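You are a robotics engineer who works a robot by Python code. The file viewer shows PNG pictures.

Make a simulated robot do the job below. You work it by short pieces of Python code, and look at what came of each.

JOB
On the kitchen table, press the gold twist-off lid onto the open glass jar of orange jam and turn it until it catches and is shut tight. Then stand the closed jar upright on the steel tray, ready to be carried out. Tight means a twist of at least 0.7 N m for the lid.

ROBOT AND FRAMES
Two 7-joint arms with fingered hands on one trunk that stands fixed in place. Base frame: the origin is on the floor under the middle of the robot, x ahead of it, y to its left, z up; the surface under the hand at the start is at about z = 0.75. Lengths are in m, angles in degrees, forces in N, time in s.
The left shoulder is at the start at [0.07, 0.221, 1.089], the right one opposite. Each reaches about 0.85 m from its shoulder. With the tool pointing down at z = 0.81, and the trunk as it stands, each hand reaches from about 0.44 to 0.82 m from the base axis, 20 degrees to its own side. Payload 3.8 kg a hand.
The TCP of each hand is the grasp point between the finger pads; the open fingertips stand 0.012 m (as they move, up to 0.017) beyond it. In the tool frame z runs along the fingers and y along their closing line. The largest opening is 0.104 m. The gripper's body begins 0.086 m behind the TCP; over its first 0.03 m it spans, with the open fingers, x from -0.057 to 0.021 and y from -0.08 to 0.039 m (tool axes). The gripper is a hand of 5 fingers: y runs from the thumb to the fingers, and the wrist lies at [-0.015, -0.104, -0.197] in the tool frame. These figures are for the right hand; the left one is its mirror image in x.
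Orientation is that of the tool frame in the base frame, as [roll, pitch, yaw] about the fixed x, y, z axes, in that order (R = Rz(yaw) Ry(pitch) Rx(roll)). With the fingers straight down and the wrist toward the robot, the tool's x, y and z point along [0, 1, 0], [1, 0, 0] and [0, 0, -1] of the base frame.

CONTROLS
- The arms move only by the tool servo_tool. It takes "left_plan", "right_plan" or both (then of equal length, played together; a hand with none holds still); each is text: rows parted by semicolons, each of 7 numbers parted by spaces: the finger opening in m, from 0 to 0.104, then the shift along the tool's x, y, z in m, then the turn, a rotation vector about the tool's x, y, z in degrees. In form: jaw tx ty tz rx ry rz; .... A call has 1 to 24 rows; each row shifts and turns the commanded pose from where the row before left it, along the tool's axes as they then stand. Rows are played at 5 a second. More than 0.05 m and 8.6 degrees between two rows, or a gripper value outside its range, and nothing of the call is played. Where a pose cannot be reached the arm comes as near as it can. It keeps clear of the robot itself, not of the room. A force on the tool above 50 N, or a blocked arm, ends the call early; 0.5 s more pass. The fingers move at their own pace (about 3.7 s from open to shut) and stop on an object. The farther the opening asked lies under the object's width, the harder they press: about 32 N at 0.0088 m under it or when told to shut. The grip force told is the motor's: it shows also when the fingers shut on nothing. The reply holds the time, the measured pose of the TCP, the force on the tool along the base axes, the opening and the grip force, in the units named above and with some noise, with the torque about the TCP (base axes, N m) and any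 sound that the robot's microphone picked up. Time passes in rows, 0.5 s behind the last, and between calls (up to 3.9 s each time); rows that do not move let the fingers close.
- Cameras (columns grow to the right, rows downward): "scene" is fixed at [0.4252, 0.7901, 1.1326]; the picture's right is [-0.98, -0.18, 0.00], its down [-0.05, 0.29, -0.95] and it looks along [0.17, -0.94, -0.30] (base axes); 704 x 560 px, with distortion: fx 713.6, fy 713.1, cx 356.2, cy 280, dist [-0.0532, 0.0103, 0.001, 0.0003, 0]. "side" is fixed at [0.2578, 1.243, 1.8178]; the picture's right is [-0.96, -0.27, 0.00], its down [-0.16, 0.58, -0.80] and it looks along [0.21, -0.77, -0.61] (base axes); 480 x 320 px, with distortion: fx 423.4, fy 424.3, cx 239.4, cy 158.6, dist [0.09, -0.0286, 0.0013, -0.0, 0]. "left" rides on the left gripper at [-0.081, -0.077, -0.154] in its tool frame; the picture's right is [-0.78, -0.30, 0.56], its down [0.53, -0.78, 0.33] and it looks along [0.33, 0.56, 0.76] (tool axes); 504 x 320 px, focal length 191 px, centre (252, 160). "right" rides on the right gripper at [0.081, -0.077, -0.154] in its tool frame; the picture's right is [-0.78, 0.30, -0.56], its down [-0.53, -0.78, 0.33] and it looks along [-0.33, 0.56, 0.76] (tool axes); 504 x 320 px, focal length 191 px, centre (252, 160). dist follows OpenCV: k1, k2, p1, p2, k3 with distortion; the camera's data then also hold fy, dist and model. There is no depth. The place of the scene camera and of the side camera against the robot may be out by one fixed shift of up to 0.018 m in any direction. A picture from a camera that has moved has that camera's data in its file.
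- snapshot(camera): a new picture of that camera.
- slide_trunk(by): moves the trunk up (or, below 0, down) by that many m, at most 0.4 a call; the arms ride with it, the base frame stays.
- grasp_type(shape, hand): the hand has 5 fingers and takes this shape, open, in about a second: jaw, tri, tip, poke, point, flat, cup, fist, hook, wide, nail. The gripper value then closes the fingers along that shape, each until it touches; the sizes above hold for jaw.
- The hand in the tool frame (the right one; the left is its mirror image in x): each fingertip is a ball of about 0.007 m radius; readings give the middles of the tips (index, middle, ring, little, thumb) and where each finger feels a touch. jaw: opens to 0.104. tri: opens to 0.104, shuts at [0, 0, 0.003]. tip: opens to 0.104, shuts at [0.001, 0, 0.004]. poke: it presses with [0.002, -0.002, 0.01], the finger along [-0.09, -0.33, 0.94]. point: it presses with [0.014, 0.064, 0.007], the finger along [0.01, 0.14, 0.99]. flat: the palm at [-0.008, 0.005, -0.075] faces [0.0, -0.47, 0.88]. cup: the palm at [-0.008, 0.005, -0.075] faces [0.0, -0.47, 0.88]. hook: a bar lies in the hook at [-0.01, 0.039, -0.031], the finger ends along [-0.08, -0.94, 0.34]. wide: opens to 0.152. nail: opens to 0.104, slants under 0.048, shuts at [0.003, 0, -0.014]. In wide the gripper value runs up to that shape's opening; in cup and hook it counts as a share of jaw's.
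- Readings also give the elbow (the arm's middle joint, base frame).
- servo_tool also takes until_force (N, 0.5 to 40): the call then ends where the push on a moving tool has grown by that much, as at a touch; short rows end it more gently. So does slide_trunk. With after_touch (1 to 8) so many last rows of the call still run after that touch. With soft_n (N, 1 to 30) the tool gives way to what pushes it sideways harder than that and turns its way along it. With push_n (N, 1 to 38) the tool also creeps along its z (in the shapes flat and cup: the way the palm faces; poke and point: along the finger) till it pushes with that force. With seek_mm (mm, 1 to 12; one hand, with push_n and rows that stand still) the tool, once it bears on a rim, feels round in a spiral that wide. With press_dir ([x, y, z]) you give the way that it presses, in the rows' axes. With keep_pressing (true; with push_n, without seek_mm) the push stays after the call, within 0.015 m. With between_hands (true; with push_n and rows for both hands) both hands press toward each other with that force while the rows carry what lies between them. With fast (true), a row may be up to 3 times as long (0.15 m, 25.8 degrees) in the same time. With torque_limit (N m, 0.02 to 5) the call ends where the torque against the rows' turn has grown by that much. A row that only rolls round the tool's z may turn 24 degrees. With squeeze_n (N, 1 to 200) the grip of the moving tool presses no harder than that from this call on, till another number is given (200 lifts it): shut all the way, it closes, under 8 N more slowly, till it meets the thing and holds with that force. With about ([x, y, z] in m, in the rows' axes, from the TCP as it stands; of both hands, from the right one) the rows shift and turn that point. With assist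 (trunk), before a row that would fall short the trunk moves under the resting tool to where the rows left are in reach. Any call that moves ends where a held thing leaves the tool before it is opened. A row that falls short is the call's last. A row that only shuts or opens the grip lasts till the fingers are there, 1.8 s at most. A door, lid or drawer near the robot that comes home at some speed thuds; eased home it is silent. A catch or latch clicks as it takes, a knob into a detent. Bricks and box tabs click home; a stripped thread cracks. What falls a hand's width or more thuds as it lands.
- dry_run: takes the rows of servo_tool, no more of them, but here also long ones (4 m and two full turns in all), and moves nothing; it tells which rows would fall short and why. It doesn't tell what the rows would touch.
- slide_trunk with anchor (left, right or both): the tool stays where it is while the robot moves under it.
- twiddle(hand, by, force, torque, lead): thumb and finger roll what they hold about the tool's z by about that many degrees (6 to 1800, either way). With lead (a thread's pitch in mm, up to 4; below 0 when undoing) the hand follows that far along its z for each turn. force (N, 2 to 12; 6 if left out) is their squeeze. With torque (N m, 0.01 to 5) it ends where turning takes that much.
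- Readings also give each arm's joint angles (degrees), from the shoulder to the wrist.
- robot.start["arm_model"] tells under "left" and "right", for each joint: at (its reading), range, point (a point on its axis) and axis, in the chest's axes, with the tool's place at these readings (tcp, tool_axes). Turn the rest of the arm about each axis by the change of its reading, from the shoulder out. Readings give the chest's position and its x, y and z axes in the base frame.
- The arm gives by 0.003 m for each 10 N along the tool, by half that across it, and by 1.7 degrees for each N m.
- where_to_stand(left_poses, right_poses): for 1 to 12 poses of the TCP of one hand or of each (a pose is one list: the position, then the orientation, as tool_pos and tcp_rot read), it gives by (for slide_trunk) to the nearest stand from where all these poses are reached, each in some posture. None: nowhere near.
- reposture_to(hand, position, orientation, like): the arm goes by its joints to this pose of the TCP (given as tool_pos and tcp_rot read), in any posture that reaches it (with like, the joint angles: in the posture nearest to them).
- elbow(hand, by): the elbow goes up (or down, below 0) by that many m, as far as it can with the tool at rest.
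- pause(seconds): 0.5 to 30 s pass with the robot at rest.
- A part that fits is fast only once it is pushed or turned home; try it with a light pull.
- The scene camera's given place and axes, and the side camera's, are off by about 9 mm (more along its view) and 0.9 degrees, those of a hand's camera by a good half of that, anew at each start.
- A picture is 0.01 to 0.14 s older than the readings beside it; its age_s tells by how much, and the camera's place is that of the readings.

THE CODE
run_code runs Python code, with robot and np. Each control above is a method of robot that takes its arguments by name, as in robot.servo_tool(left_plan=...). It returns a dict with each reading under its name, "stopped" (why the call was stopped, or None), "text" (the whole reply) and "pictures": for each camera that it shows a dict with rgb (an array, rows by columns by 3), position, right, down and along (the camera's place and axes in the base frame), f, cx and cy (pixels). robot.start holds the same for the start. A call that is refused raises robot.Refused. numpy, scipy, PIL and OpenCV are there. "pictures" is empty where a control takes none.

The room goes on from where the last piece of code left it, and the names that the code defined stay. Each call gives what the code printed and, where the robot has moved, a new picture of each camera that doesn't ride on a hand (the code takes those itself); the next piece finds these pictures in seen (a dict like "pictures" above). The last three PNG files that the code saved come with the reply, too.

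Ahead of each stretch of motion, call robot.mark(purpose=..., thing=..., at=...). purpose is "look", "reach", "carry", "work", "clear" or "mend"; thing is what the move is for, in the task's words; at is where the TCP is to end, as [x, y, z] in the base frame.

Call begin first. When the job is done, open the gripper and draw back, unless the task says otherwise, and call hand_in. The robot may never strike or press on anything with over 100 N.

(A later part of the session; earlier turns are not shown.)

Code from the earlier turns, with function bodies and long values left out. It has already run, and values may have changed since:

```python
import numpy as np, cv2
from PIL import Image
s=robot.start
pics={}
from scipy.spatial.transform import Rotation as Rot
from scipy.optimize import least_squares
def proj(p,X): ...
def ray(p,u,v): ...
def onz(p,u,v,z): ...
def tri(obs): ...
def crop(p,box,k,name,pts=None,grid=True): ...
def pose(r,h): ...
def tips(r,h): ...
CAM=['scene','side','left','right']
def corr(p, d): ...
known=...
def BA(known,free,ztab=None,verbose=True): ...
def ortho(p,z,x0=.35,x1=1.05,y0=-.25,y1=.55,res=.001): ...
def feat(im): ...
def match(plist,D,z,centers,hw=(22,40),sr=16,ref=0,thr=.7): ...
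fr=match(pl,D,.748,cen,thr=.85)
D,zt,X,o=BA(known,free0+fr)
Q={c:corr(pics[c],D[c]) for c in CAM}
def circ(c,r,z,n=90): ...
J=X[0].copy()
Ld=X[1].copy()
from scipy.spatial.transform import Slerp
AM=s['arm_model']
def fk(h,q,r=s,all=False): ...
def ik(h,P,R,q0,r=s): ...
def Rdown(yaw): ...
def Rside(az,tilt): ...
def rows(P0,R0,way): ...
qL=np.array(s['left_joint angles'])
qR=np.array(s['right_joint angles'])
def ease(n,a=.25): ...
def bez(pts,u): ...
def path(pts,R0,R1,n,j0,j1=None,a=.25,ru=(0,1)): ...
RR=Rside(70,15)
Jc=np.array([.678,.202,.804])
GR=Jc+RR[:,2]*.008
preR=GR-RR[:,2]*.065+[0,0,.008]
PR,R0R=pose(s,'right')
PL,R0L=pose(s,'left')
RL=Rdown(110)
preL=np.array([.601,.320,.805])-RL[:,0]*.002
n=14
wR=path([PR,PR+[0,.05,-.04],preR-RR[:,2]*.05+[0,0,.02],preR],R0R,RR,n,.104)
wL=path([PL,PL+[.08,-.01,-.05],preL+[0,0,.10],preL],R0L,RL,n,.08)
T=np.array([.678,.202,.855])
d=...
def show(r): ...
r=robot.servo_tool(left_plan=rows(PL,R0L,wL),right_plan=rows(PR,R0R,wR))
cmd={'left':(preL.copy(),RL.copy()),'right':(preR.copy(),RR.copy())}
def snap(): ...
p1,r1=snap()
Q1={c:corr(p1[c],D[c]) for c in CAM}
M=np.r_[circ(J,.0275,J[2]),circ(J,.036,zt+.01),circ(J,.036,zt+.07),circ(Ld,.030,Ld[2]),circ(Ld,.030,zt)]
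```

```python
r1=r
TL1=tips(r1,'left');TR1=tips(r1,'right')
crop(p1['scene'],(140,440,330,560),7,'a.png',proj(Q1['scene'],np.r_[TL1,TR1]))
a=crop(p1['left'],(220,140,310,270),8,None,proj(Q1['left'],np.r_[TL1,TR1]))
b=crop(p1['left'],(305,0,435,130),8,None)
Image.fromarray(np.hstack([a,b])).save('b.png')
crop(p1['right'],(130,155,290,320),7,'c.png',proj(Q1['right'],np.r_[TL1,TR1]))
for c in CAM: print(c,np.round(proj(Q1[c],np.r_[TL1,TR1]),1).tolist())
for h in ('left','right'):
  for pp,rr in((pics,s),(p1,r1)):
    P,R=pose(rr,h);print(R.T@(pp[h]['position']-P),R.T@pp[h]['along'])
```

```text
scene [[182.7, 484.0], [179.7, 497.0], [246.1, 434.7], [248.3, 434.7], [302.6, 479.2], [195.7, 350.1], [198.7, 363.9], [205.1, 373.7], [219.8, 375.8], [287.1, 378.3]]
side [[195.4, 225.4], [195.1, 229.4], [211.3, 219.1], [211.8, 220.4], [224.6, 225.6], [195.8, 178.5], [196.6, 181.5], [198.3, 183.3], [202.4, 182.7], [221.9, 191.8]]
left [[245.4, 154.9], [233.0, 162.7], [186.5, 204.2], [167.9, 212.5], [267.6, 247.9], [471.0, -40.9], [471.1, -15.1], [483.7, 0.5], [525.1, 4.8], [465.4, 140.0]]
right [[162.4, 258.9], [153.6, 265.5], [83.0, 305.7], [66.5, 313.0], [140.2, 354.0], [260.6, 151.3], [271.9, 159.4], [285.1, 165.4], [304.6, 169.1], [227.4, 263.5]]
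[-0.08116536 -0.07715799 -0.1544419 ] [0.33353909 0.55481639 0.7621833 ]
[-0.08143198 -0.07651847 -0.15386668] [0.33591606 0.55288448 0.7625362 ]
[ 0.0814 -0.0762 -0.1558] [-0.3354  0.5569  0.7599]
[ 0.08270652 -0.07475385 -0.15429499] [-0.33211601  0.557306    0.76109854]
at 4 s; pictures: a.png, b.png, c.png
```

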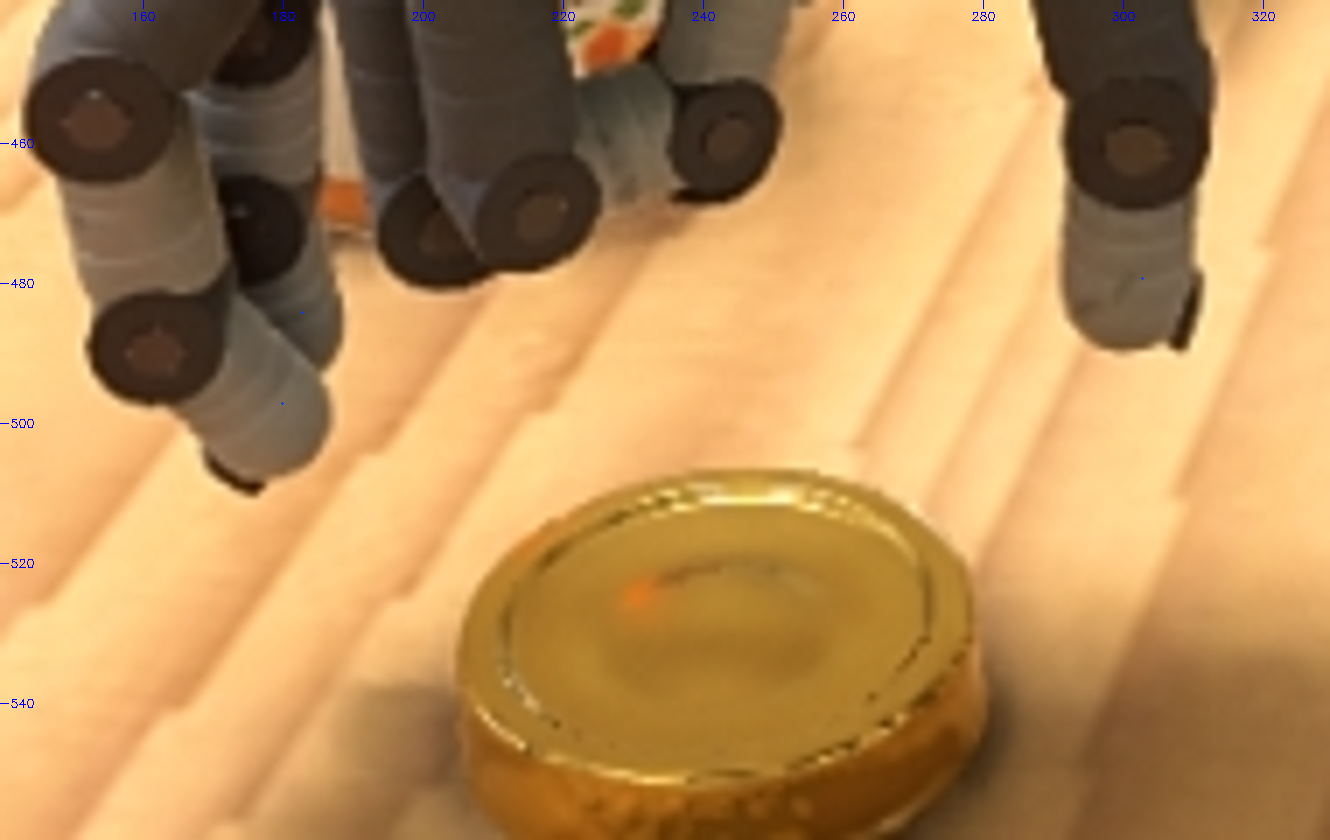

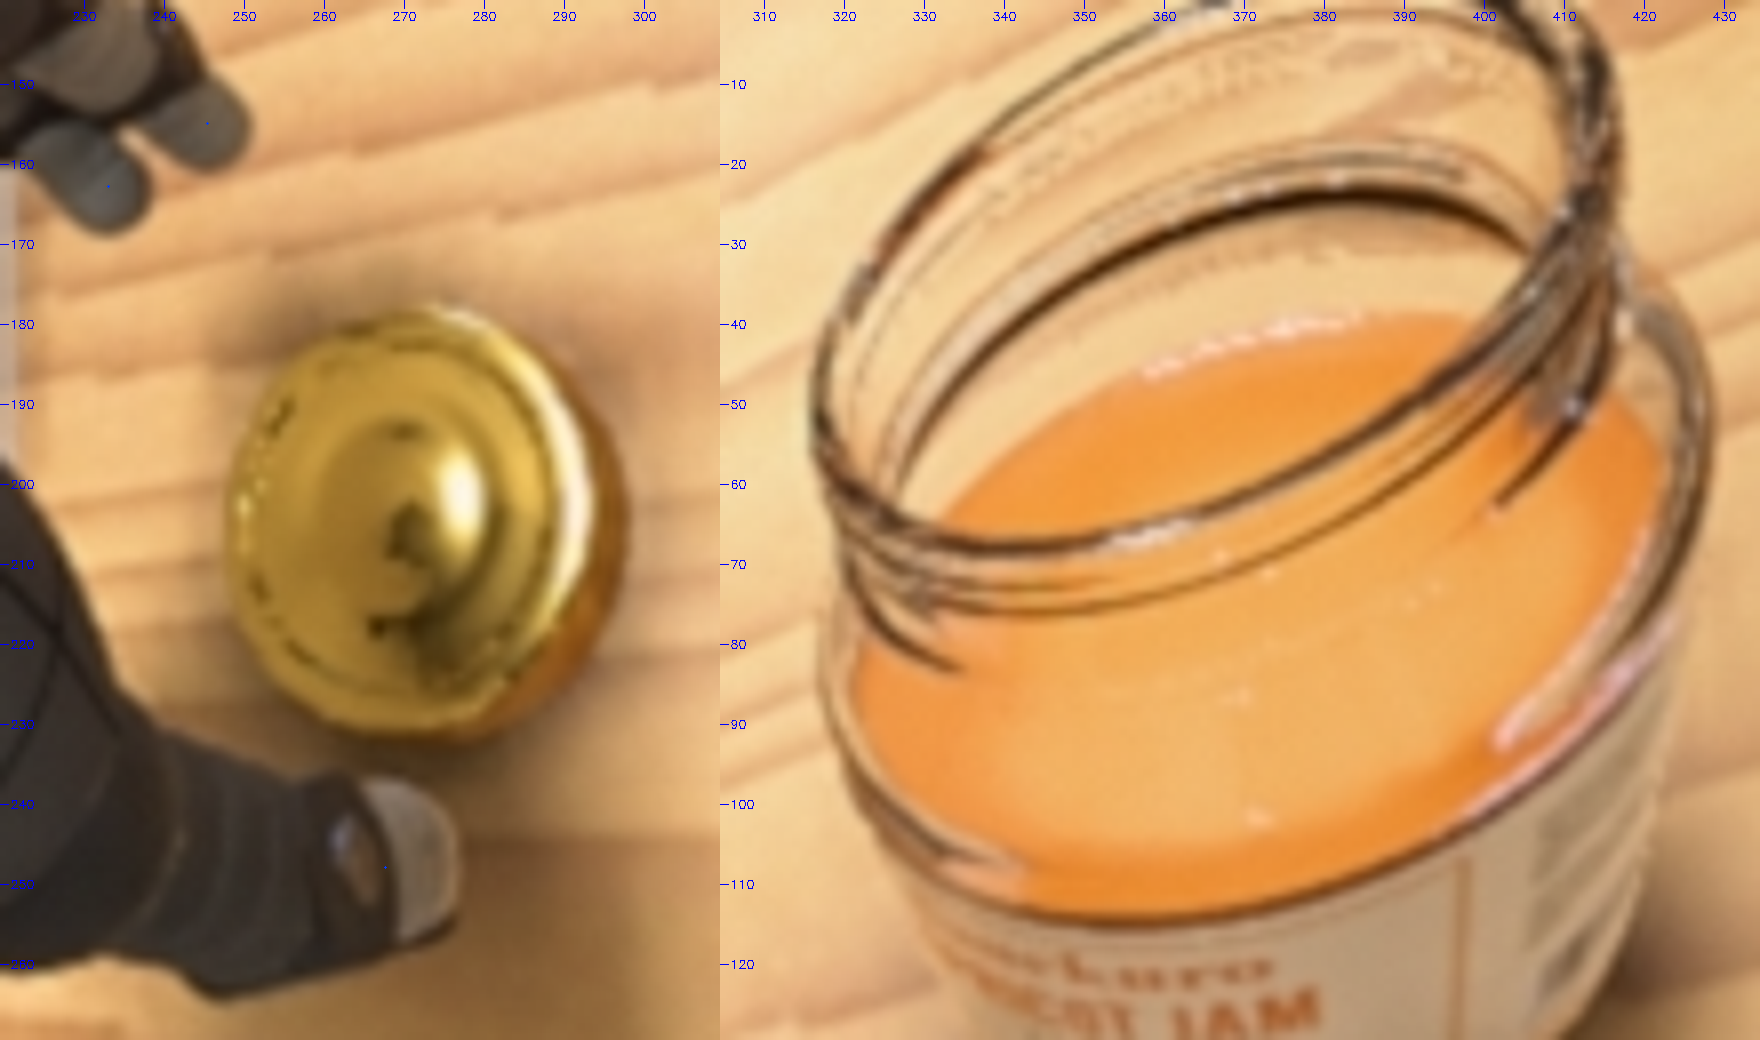

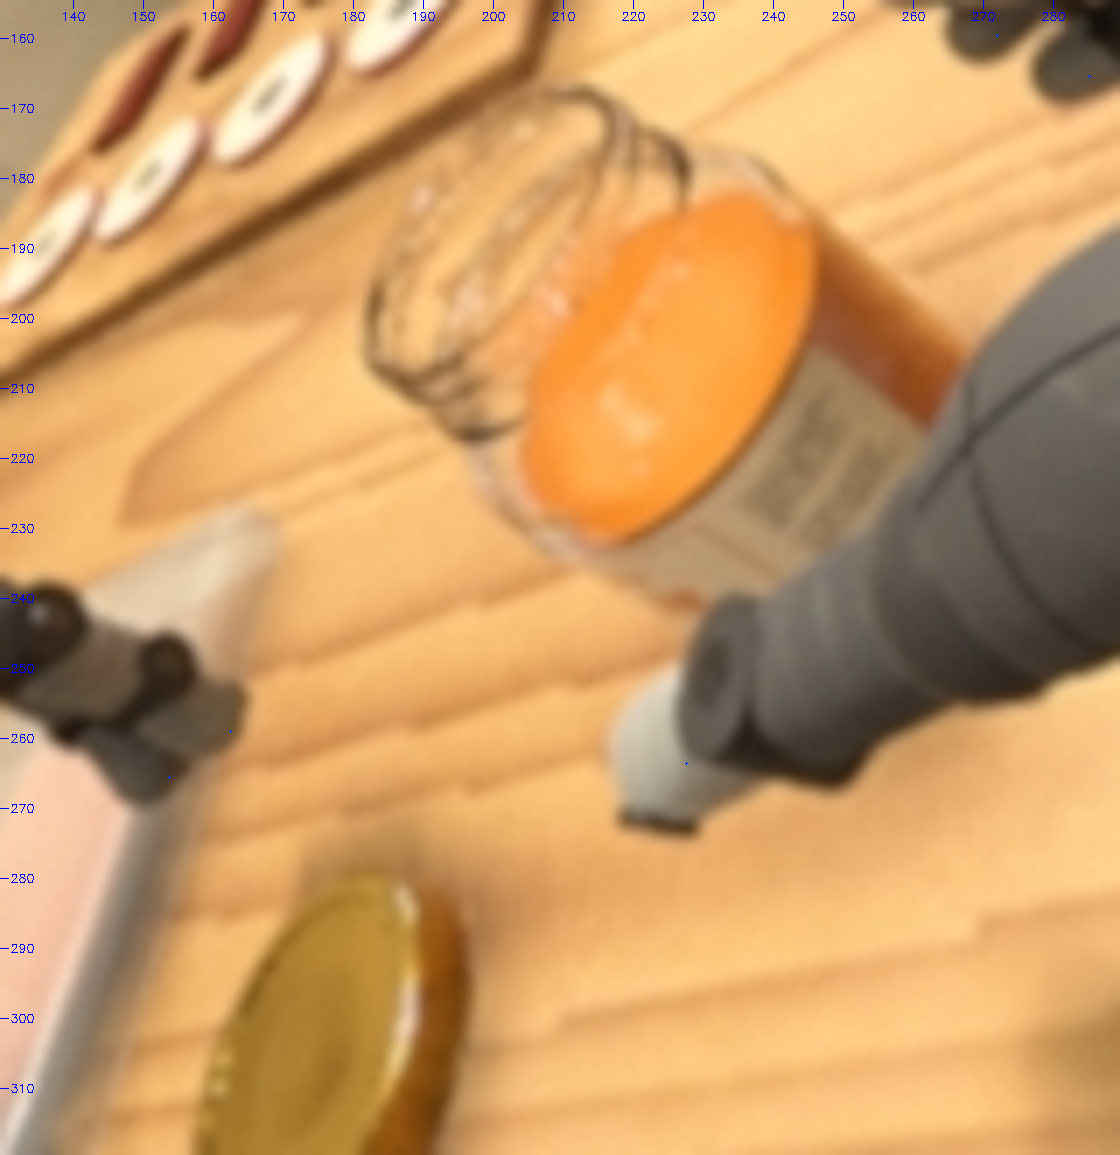

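```python
O=[ortho(Q['scene'],zt),ortho(Q1['left'],zt),ortho(Q['left'],zt),ortho(Q1['right'],zt)]
Image.fromarray(np.vstack([np.hstack(O[:2]),np.hstack(O[2:])])).save('d.png')
```

```text
at 4 s; pictures: d.png
```

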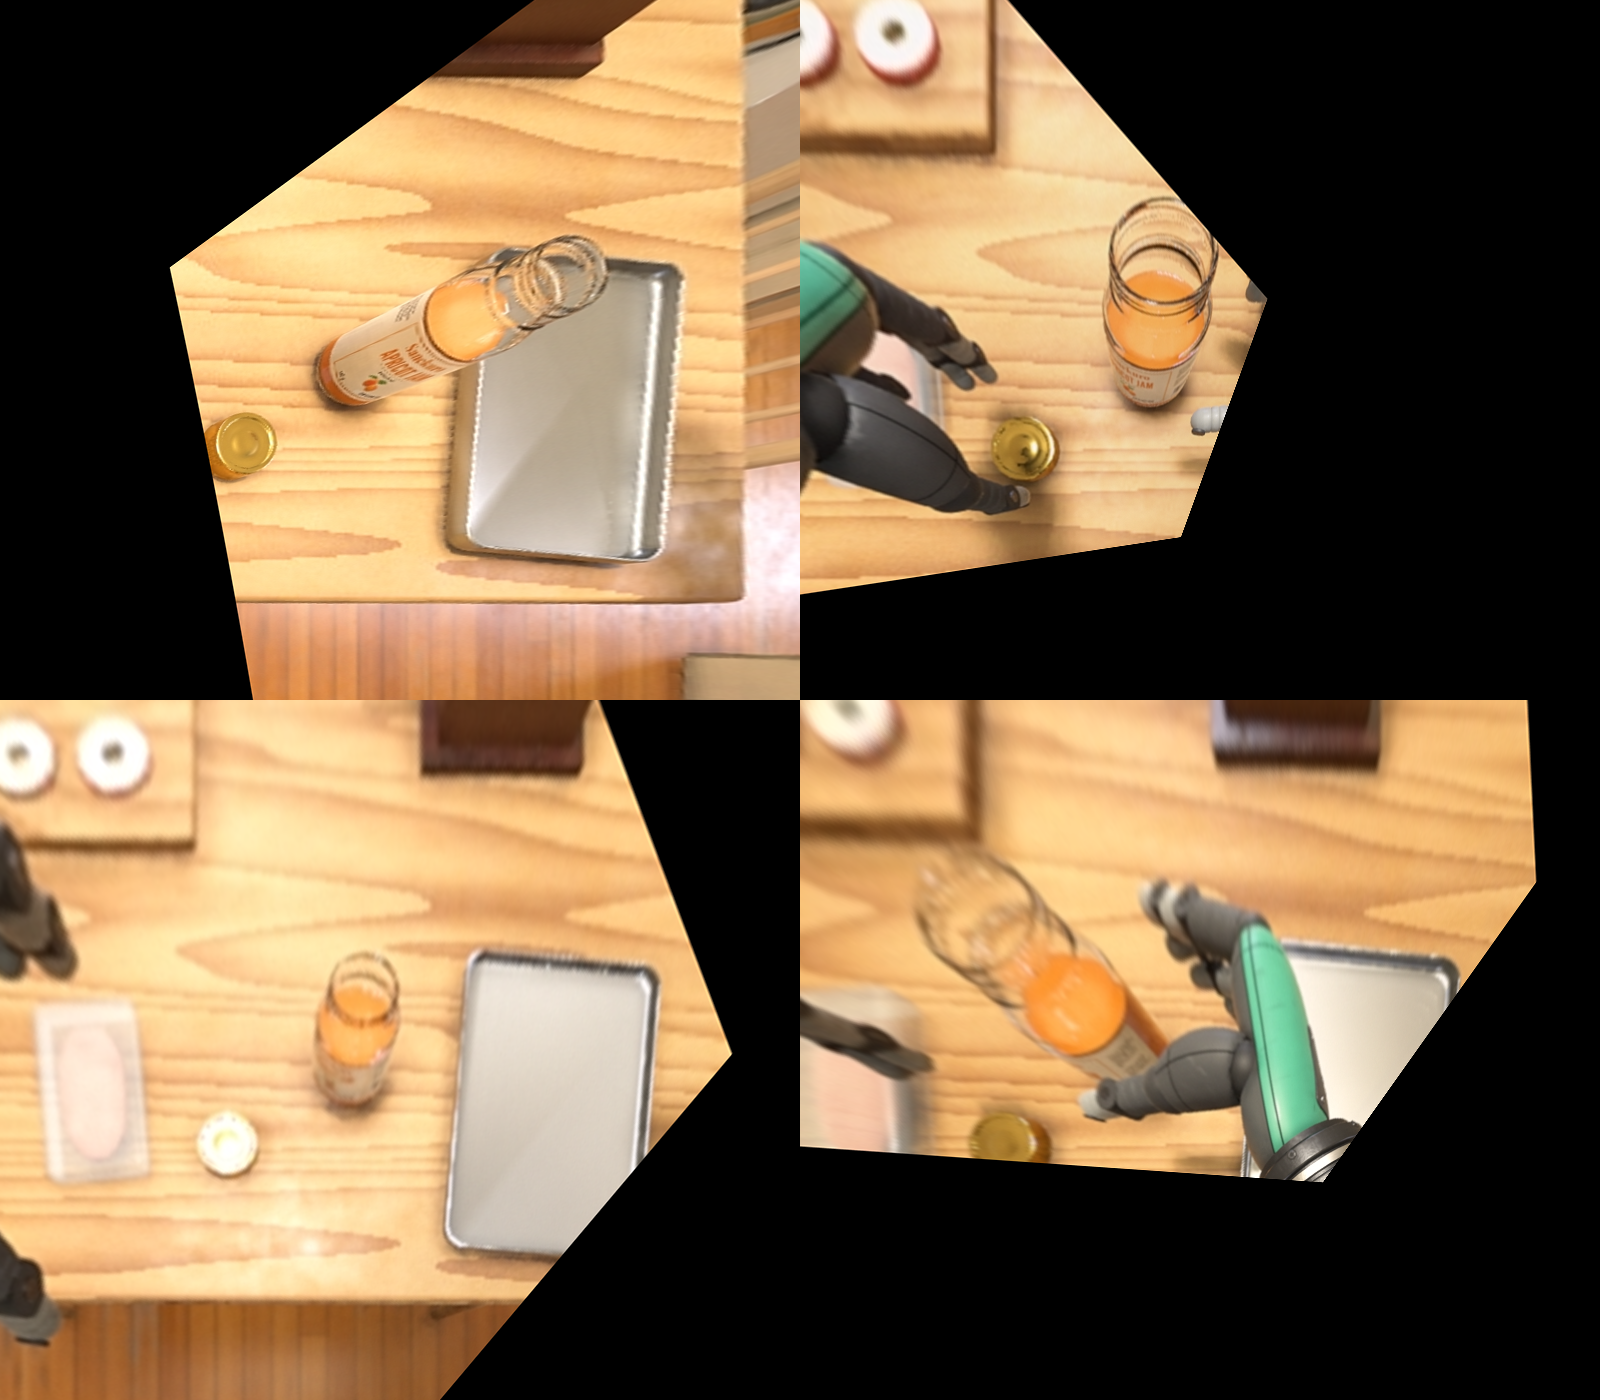

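```python
for i in range(3):
    rr=robot.snapshot(camera='right');print(list(rr.keys()),rr['pictures']['right']['position'],rr['pictures']['right']['along'])
print(p1['right']['position'],preR)
def circres(q,uvs,C,r):
    P=proj(q,circ(C,r,C[2],180));out=[]
    for uv in uvs:
        i=np.argmin(((P-uv)**2).sum(1));t=P[(i+1)%180]-P[i-1];t/=np.linalg.norm(t);d=uv-P[i];out.append(t[0]*d[1]-t[1]*d[0])
    return np.array(out)
def cv(box0,k,pts): return np.array([(box0[0]+x/k-.5,box0[1]+y/k-.5) for x,y in pts])
circles={
'rim':[('scene',pics['scene'],cv((150,335),6,[(127,180),(200,112),(340,88),(440,105),(488,150),(400,218),(270,238),(170,222)]),1),
 ('left',p1['left'],cv((305-90,0),8,[(810,400),(850,275),(975,145),(1150,22),(1610,110),(1570,260),(1430,405),(1250,510),(1050,560),(900,540),(830,480)]),1),
 ('right',p1['right'],cv((130,155),7,[(365,330),(415,195),(490,115),(570,86),(615,125),(570,235),(470,345),(400,380)]),1),
 ('right',pics['right'],cv((10,45),10,[(125,240),(200,125),(330,92),(530,125),(700,225),(760,360),(600,488),(400,478),(220,385)]),1.2),
 ('left',pics['left'],cv((280,70),10,[(320,310),(380,212),(470,170),(560,205),(565,285),(500,360),(390,392)]),.8)],
'lid':[('scene',p1['scene'],cv((140,440),7,[(456,670),(500,565),(600,498),(750,468),(880,492),(955,555),(973,620),(900,722),(680,785),(525,757)]),.7),
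 ('left',p1['left'],cv((220,140),8,[(223,530),(255,395),(330,328),(430,304),(530,355),(592,500),(555,630),(480,715),(390,738),(280,688)]),.6),
 ('right',p1['right'],cv((130,155),7,[(195,1130),(235,1000),(310,900),(380,874),(418,930),(405,1060),(365,1150)]),1)],
'lidb':[('scene',p1['scene'],cv((140,440),7,[(988,715),(950,785),(890,830),(480,805)]),.7),
 ('left',p1['left'],cv((220,140),8,[(628,510),(595,390),(595,640),(520,720)]),.6),
 ('right',p1['right'],cv((130,155),7,[(470,980),(455,910),(460,1060),(432,1150)]),1)]}
known1=known+[('scene',p1['scene'],TL1[4],(300.2,480.5),1),('scene',p1['scene'],TL1[1],(177.5,498.3),1),('scene',p1['scene'],TL1[0],(179.7,484.5),1.2),
('left',p1['left'],TL1[0],(245.2,155.3),.7),('left',p1['left'],TL1[1],(232.6,163.3),.7),('left',p1['left'],TL1[4],(267.3,246.8),1),
('right',p1['right'],TL1[0],(158.7,256.7),1.5),('right',p1['right'],TL1[1],(150,264),1.5),('left',p1['left'],TR1[4],(460,141.5),4)]
def BA2(known,free,circles):
    X0=[tri([(p,*uv) for c,p,uv,sg in o])[0] for t,o in free]
    def res(x):
        D=dict(zip(CAM,x[:24].reshape(4,6)));zt=x[24];jr=x[25:29];ld=x[29:33];X=x[33:].reshape(-1,3)
        r=[];cache={}
        def cp(c,p):
            if id(p) not in cache: cache[id(p)]=corr(p,D[c])
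            return cache[id(p)]
        for nm,(C,rad) in {'rim':(jr[:3],jr[3]),'lid':(ld[:3],ld[3]),'lidb':(np.r_[ld[:2],zt],ld[3])}.items():
            for c,p,uv,sg in circles[nm]: r+=list(circres(cp(c,p),uv,C,rad)/sg)
        for c,p,P,uv,sg in known: r+=list((proj(cp(c,p),P)[0]-uv)/sg)
        for (t,o),P in zip(free,X):
            for c,p,uv,sg in o: r+=list((proj(cp(c,p),P)[0]-uv)/sg)
            if t: r.append((P[2]-zt)/0.0003)
        for c in CAM:
            k=1 if c in('scene','side') else .45
            r+=list(D[c][:3]/(0.008*k))+list(D[c][3:]/np.radians(0.6*(1 if k==1 else .6)))
        r.append((zt-0.75)/0.005)
        return np.array(r)
    x0=np.r_[np.ravel([D[c] for c in CAM]),zt,J,.0275,Ld,.03,np.ravel(X0)]
    o=least_squares(res,x0,x_scale=0.005,loss='soft_l1',max_nfev=40)
    Dn=dict(zip(CAM,o.x[:24].reshape(4,6)))
    for c in CAM: print(c,np.round(Dn[c][:3]*1000,1),np.round(np.degrees(Dn[c][3:]),2))
    print('zt',o.x[24],'jar',o.x[25:29],'lid',o.x[29:33],'rms',np.sqrt(np.mean(o.fun**2)))
    return Dn,o
pl=[(c,pics[c]) for c in CAM]+[('left',p1['left']),('right',p1['right'])]
fr1=match(pl,D,zt,[((250,290),[0,4,1]),((205,250),[4,2,1]),((300,460),[4,0,5]),((330,490),[4,0])],thr=.8)
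D,o=BA2(known1,fr+fr1,circles);print(np.round(o.fun,1))
```

```text
['stopped', 'text', 'taken', 'pictures'] [0.5433 0.0561 0.946 ] [ 0.7462  0.4191 -0.5174]
['stopped', 'text', 'taken', 'pictures'] [0.5433 0.0561 0.946 ] [ 0.7462  0.4191 -0.5174]
['stopped', 'text', 'taken', 'pictures'] [0.5433 0.0561 0.946 ] [ 0.7462  0.4191 -0.5174]
[0.5433 0.0561 0.946 ] [0.65916913 0.15026262 0.82675269]
(250, 290) [('scene', 0, 0, 1), ('left', -2, 1, 0.94), ('side', 1, 0, 0.99)]
(205, 250) [('left', 0, 0, 1), ('left', -1, -2, 0.99), ('side', 0, -2, 0.99)]
(300, 460) [('left', 0, 0, 1), ('scene', 6, -1, 0.79), ('right', -14, -2, 0.24)]
(330, 490) [('left', 0, 0, 1), ('scene', -1, -1, 0.83)]
scene [8.1 7.5 9.6] [ 0.32 -0.2  -0.13]
side [ 1.9 -3.6  8.4] [ 0.27  0.48 -0.41]
left [2.5 0.2 3. ] [-0.01  0.03 -0.07]
right [4.1 1.8 1.2] [ 0.16 -0.12 -0.54]
zt 0.74959470637905 jar [0.67814445 0.20061969 0.85177152 0.02733353] lid [0.59944114 0.32000845 0.76264836 0.02984946] rms 0.6106540460816577
[ 0.1  0.2  0.5  0.3  1.3  1.1  1.2  0.9 -0.3  0.1 -1.1  0.1 -0.8  0.4
 -0.  -0.2 -0.4 -0.4 -0.5 -0.4  1.2  1.3 -0.3 -0.1 -0.8 -1.  -0.6  0.2
  0.4  0.4 -0.1 -0.2  0.5  1.2  1.1  0.1  0.2 -0.2  0.2 -0.3  0.   0.4
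  1.1  0.  -1.1 -0.3  0.  -0.2 -1.2 -0.7 -0.8 -1.2  0.4 -0.7  1.   0.2
  0.4 -0.4  0.3 -0.6  0.9  0.8  0.2 -0.3  0.3 -0.1 -0.1  0.2  0.2 -0.4
  1.6  0.4 -0.6  0.   0.1  2.  -0.3  0.6 -0.4  0.  -0.6 -0.3  0.8 -1.
 -1.3 -0.  -0.3  0.4 -0.   1.  -0.   0.4 -0.5  0.8  0.2  0.3  0.5  0.4
 -0.2 -0.1 -0.3 -0.3 -2.2 -0.8 -2.  -0.6 -1.4 -0.1 -2.3 -1.5 -0.   0.7
 -0.5  0.7 -0.4 -0.1  0.4 -0.4  0.8  0.4  0.   0.1  0.7  0.7  0.1 -0.4
  0.3 -0.6  0.2  1.2  0.8  0.7  0.7  0.2  1.1 -0.1  0.  -0.3 -0.1 -0.2
 -0.2  0.2 -0.2  0.  -0.1 -0.  -0.1 -0.1 -0.1 -0.   0.1 -0.   0.1 -0.
 -0.5  0.5  0.4 -0.5  0.7  0.3  0.2  0.3 -0.6  0.4 -0.6 -0.2 -0.6 -0.2
 -0.1  0.1  0.1 -0.2 -0.   0.2 -0.3 -0.4  0.3 -0.8  0.2  0.3  0.4 -0.
 -0.1  0.1  0.5 -0.3  0.  -0.1  0.2  0.5 -0.4  0.   0.  -0.1 -0.2  0.2
 -0.   0.2 -0.7 -0.5  0.7 -0.9  0.5 -0.2 -0.1  0.5  1.1 -0.  -0.2  0.6
  0.4 -0.3 -0.2  0.2  0.1  0.2 -0.1 -0.1 -0.1 -0.1  0.1 -0.1 -0.   1.
  0.9  1.2  0.5 -0.3 -0.2  0.2 -0.5  1.   0.4  0.8 -0.7  0.7  0.1  0.8
 -0.   0.1 -0.2  1.1  0.5  0.3  0.5 -0.3 -1.5 -0.1]
at 4 s; pictures: none, as the robot has not moved
```

```python
zt=.7498;J=o.x[25:28].copy();Ld=o.x[29:32].copy()
GL=np.array([.5997,.320,.7625])
GR=np.array([.678,.2012,.805])+RR[:,2]*.008
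robot.mark(purpose='reach',thing='gold twist-off lid (left hand) and jar of orange jam (right hand)',at=GL.tolist())
n=7
wL=path([preL,GL+[0,0,.02],GL],RL,RL,n,.074,a=.4)
wR=path([preR,GR-RR[:,2]*.03,GR],RR,RR,n,.104,a=.4)
r=robot.servo_tool(left_plan=rows(*cmd['left'],wL),right_plan=rows(*cmd['right'],wR));show(r)
cmd={'left':(GL.copy(),RL.copy()),'right':(GR.copy(),RR.copy())}
p2,_=snap();r2=r
Q2={c:corr(p2[c],D[c]) for c in CAM}
M=np.r_[circ(J,.0275,J[2]),circ(J,.036,zt+.01),circ(Ld,.030,Ld[2]),circ(Ld,.030,zt)]
crop(p2['scene'],(140,400,340,560),6,'a.png')
crop(p2['left'],(170,0,504,320),4,'b.png',proj(Q2['left'],M))
crop(p2['right'],(100,60,400,320),4,'c.png',proj(Q2['right'],M))
```

```text
t: 6.3
left_tool_pos: [0.6011, 0.3194, 0.7617]
left_tcp_rot: [-179.8, 0.0, 110.0]
left_wrist_force: [0.6, -0.3, -0.2]
left_wrist_torque: [0.01, 0.01, 0.01]
left_gripper_width: 0.0755
left_gripper_force: 0.2
left_shape: tri
left_fingertips: [[-0.0085, 0.0438, 0.004], [0.0094, 0.044, 0.0042], [0.0246, -0.0062, -0.0545], [0.0375, -0.0079, -0.0616], [0.0002, -0.0451, 0.0024]]
left_joint angles: [41.8, 47.3, -31.2, 97.7, 27.6, -74.7, 48.3]
left_elbow: [0.1952, 0.424, 0.9212]
right_tool_pos: [0.6802, 0.2085, 0.8038]
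right_tcp_rot: [-179.7, -75.1, 69.6]
right_wrist_force: [-0.7, -0.8, -0.3]
right_wrist_torque: [0.0, 0.01, 0.01]
right_gripper_width: 0.1041
right_gripper_force: 0.1
right_shape: jaw
right_fingertips: [[0.0066, 0.0579, 0.0029], [-0.0112, 0.0587, 0.0038], [-0.0281, 0.0592, -0.0011], [-0.0432, 0.0571, -0.0183], [0.0006, -0.0588, 0.0021]]
right_joint angles: [50.3, -11.6, -43.2, 51.2, -24.1, -12.4, 124.0]
right_elbow: [0.2602, -0.1417, 0.8816]
left joints allow a turn about the tool's z of: [130.0, -70.0]
right joints allow a turn about the tool's z of: [80.0, -10.0]
trunk travel left (down, up): [-0.173, 0.283]
chest position: [0.0301, -0.0003, 1.0974]
chest axes: [[0.9781, 0.0, -0.2081], [0.0, 1.0, -0.0001], [0.2081, 0.0001, 0.9781]]
at 6 s; pictures: scene, side, a.png, b.png, c.png
```

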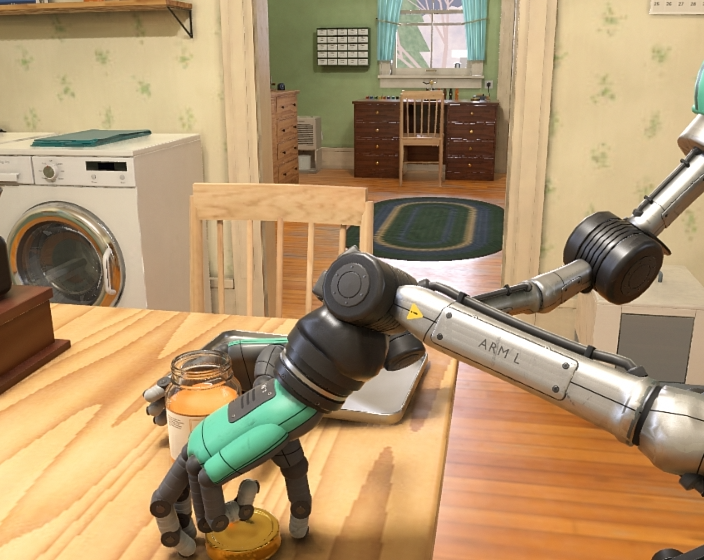

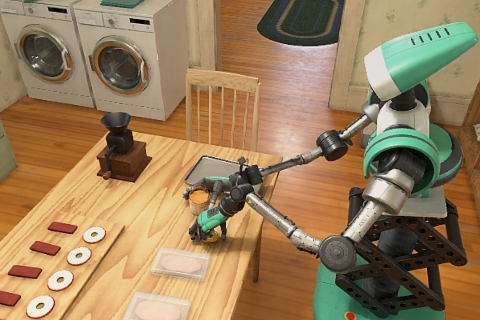

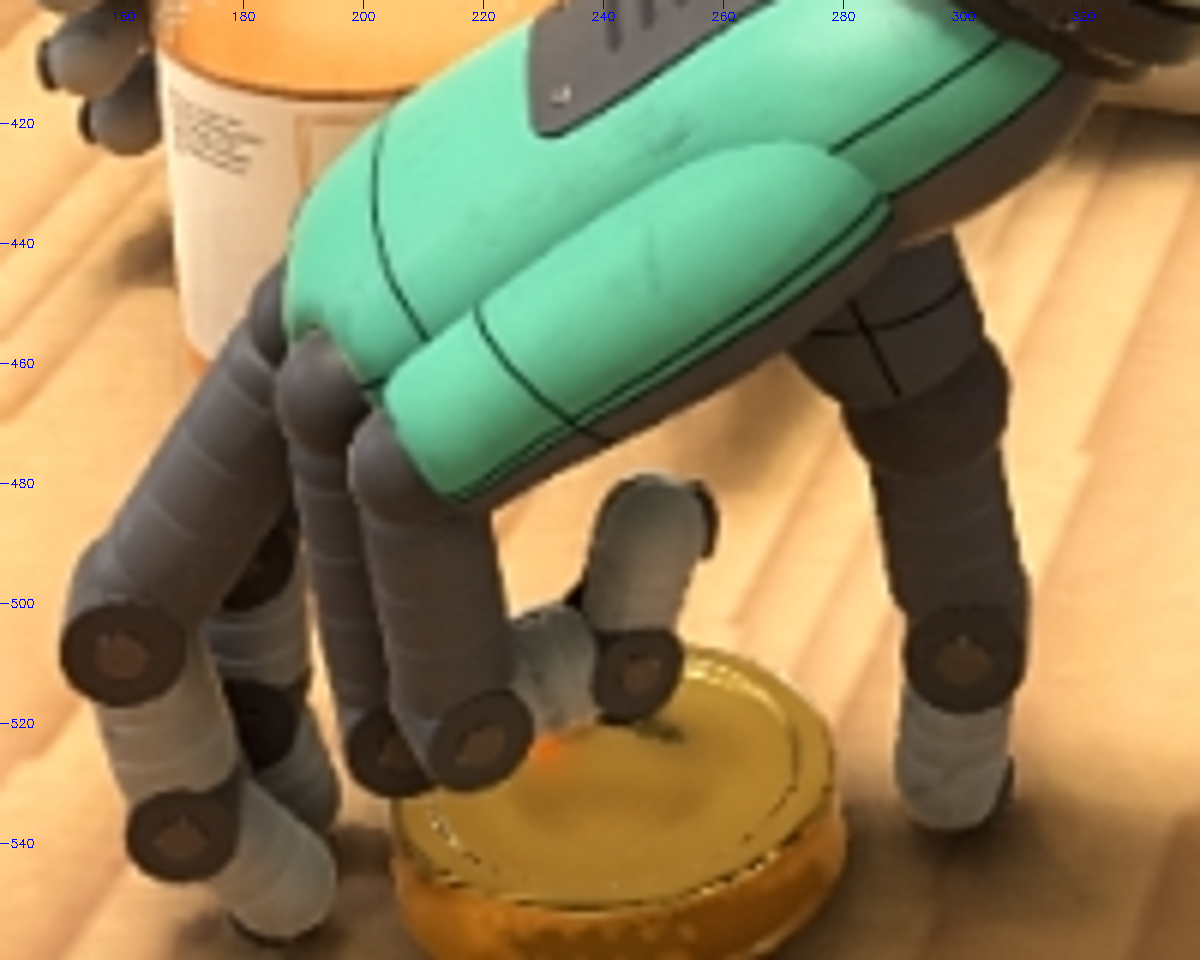

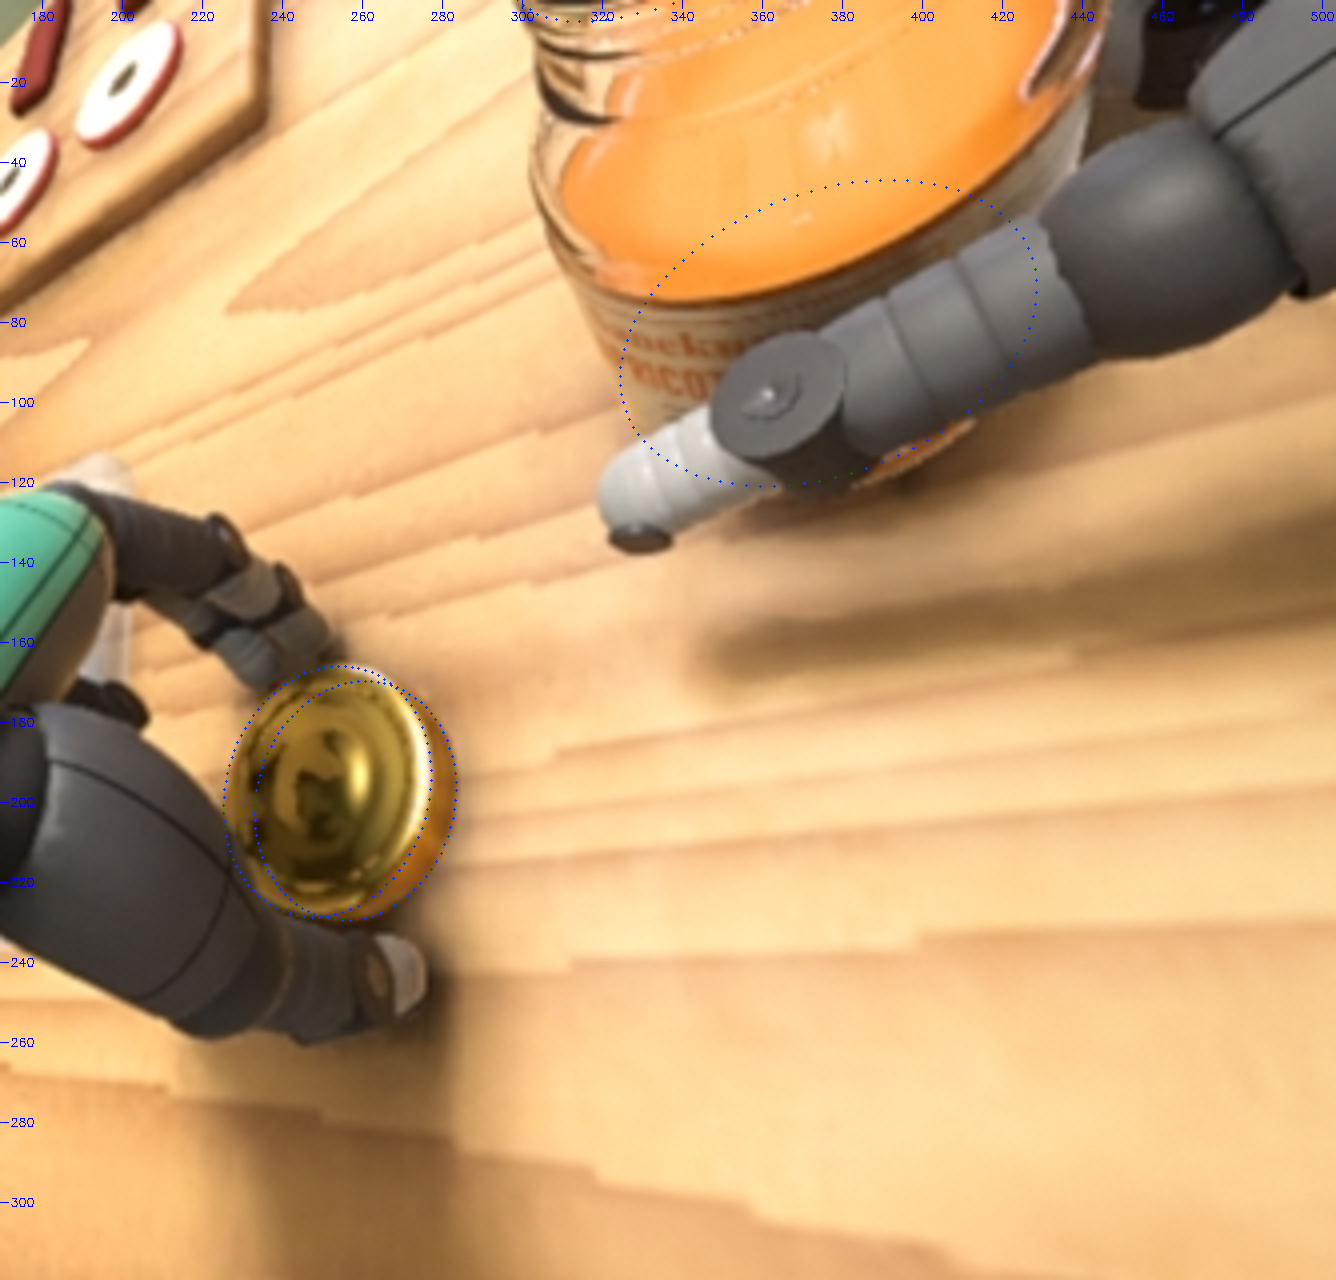

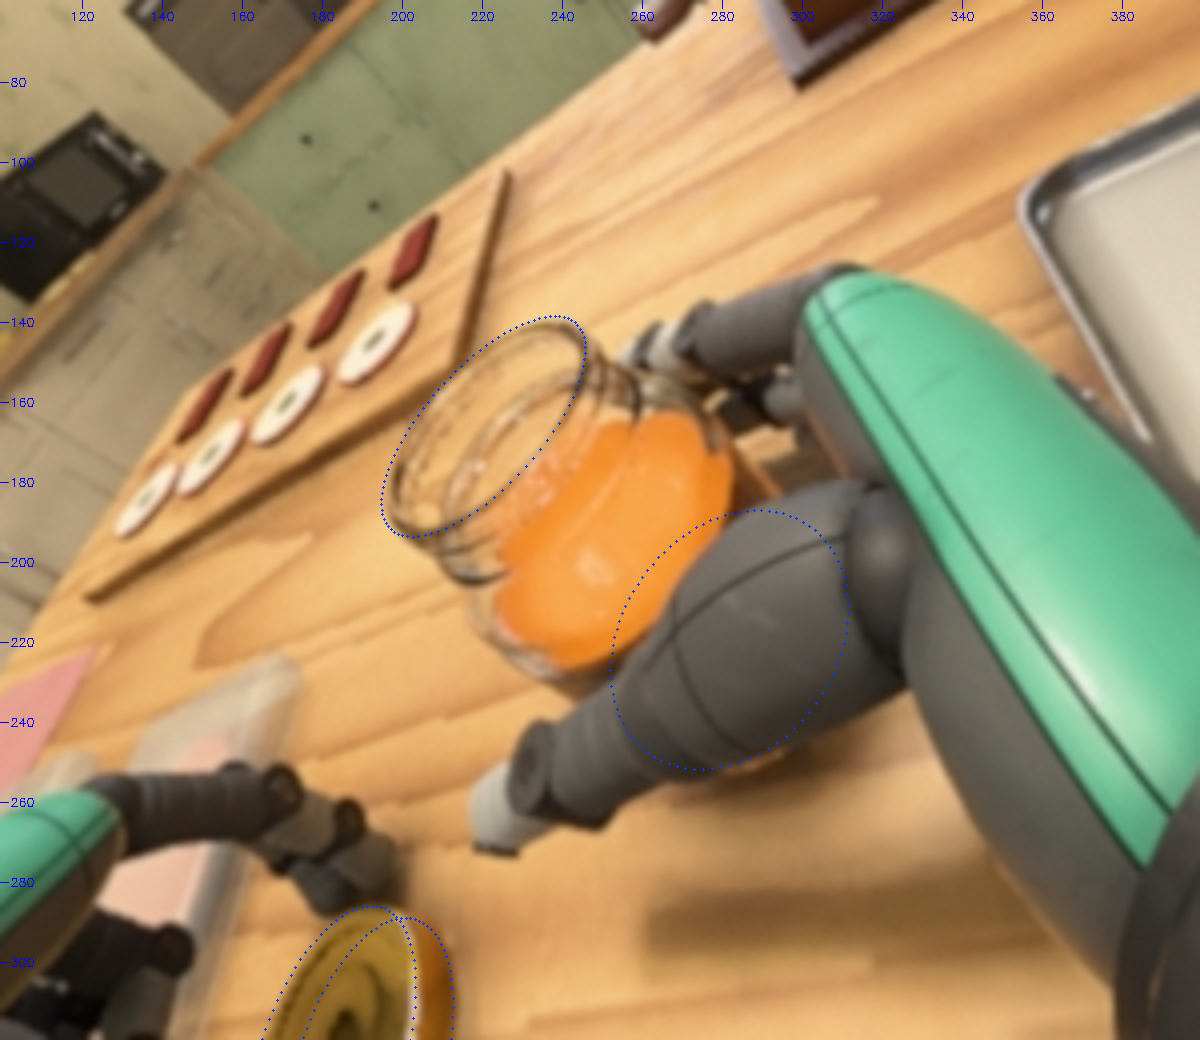

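```python
jL,jR=.044,.055
r=robot.servo_tool(left_plan='; '.join(['%.3f 0 0 0 0 0 0'%jL]*3),right_plan='; '.join(['%.3f 0 0 0 0 0 0'%jR]*3));show(r)
p3,_=snap();r3=r
Q3={c:corr(p3[c],D[c]) for c in CAM}
crop(p3['scene'],(130,320,340,560),5,'a.png',proj(Q3['scene'],M))
crop(p3['left'],(170,0,504,320),4,'b.png',proj(Q3['left'],M))
crop(p3['right'],(100,60,400,320),4,'c.png',proj(Q3['right'],M))
```

```text
t: 8.9
left_tool_pos: [0.6013, 0.3194, 0.7617]
left_tcp_rot: [-179.8, 0.0, 110.0]
left_wrist_force: [-0.5, 0.9, -0.3]
left_mean force: [0.1, -0.01, 0.0]
left_wrist_torque: [-0.03, 0.01, -0.02]
left_gripper_width: 0.0474
left_gripper_force: 17.5
left_shape: tri
left_fingertips: [[-0.0086, 0.0329, 0.0041], [0.0098, 0.0309, 0.0043], [0.0255, -0.0037, -0.0656], [0.0366, -0.0052, -0.07], [0.0001, -0.0356, 0.0028]]
left_touch: [[-0.0096, 0.0282, 0.0038], [0.0072, 0.0264, 0.0032], -, -, [-0.0008, -0.0307, 0.0011]]
left_joint angles: [41.8, 47.3, -31.2, 97.7, 27.6, -74.7, 48.3]
left_elbow: [0.1952, 0.424, 0.9212]
right_tool_pos: [0.68, 0.2085, 0.8043]
right_tcp_rot: [179.9, -75.0, 70.0]
right_wrist_force: [1.8, 1.0, 0.5]
right_mean force: [0.55, 0.36, -0.12]
right_wrist_torque: [-0.02, -0.02, 0.02]
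right_gripper_width: 0.0584
right_gripper_force: 17.7
right_shape: jaw
right_fingertips: [[0.0063, 0.0362, 0.0045], [-0.0114, 0.0386, 0.0038], [-0.0283, 0.0394, 0.0007], [-0.0421, 0.038, -0.012], [0.0, -0.0378, 0.0036]]
right_touch: [[0.0055, 0.0347, -0.002], [-0.012, 0.0353, 0.0032], [-0.027, 0.0356, -0.0006], [-0.0416, 0.0329, -0.0097], [-0.0006, -0.0335, -0.0003]]
right_joint angles: [50.3, -11.4, -43.4, 51.5, -23.8, -12.7, 123.9]
right_elbow: [0.2602, -0.1417, 0.8816]
left joints allow a turn about the tool's z of: [130.0, -70.0]
right joints allow a turn about the tool's z of: [90.0, -10.0]
trunk travel left (down, up): [-0.173, 0.283]
chest position: [0.0304, -0.0001, 1.0974]
chest axes: [[0.9781, 0.0, -0.2083], [-0.0001, 1.0, -0.0002], [0.2083, 0.0002, 0.9781]]
at 9 s; pictures: scene, side, a.png, b.png, c.png
```

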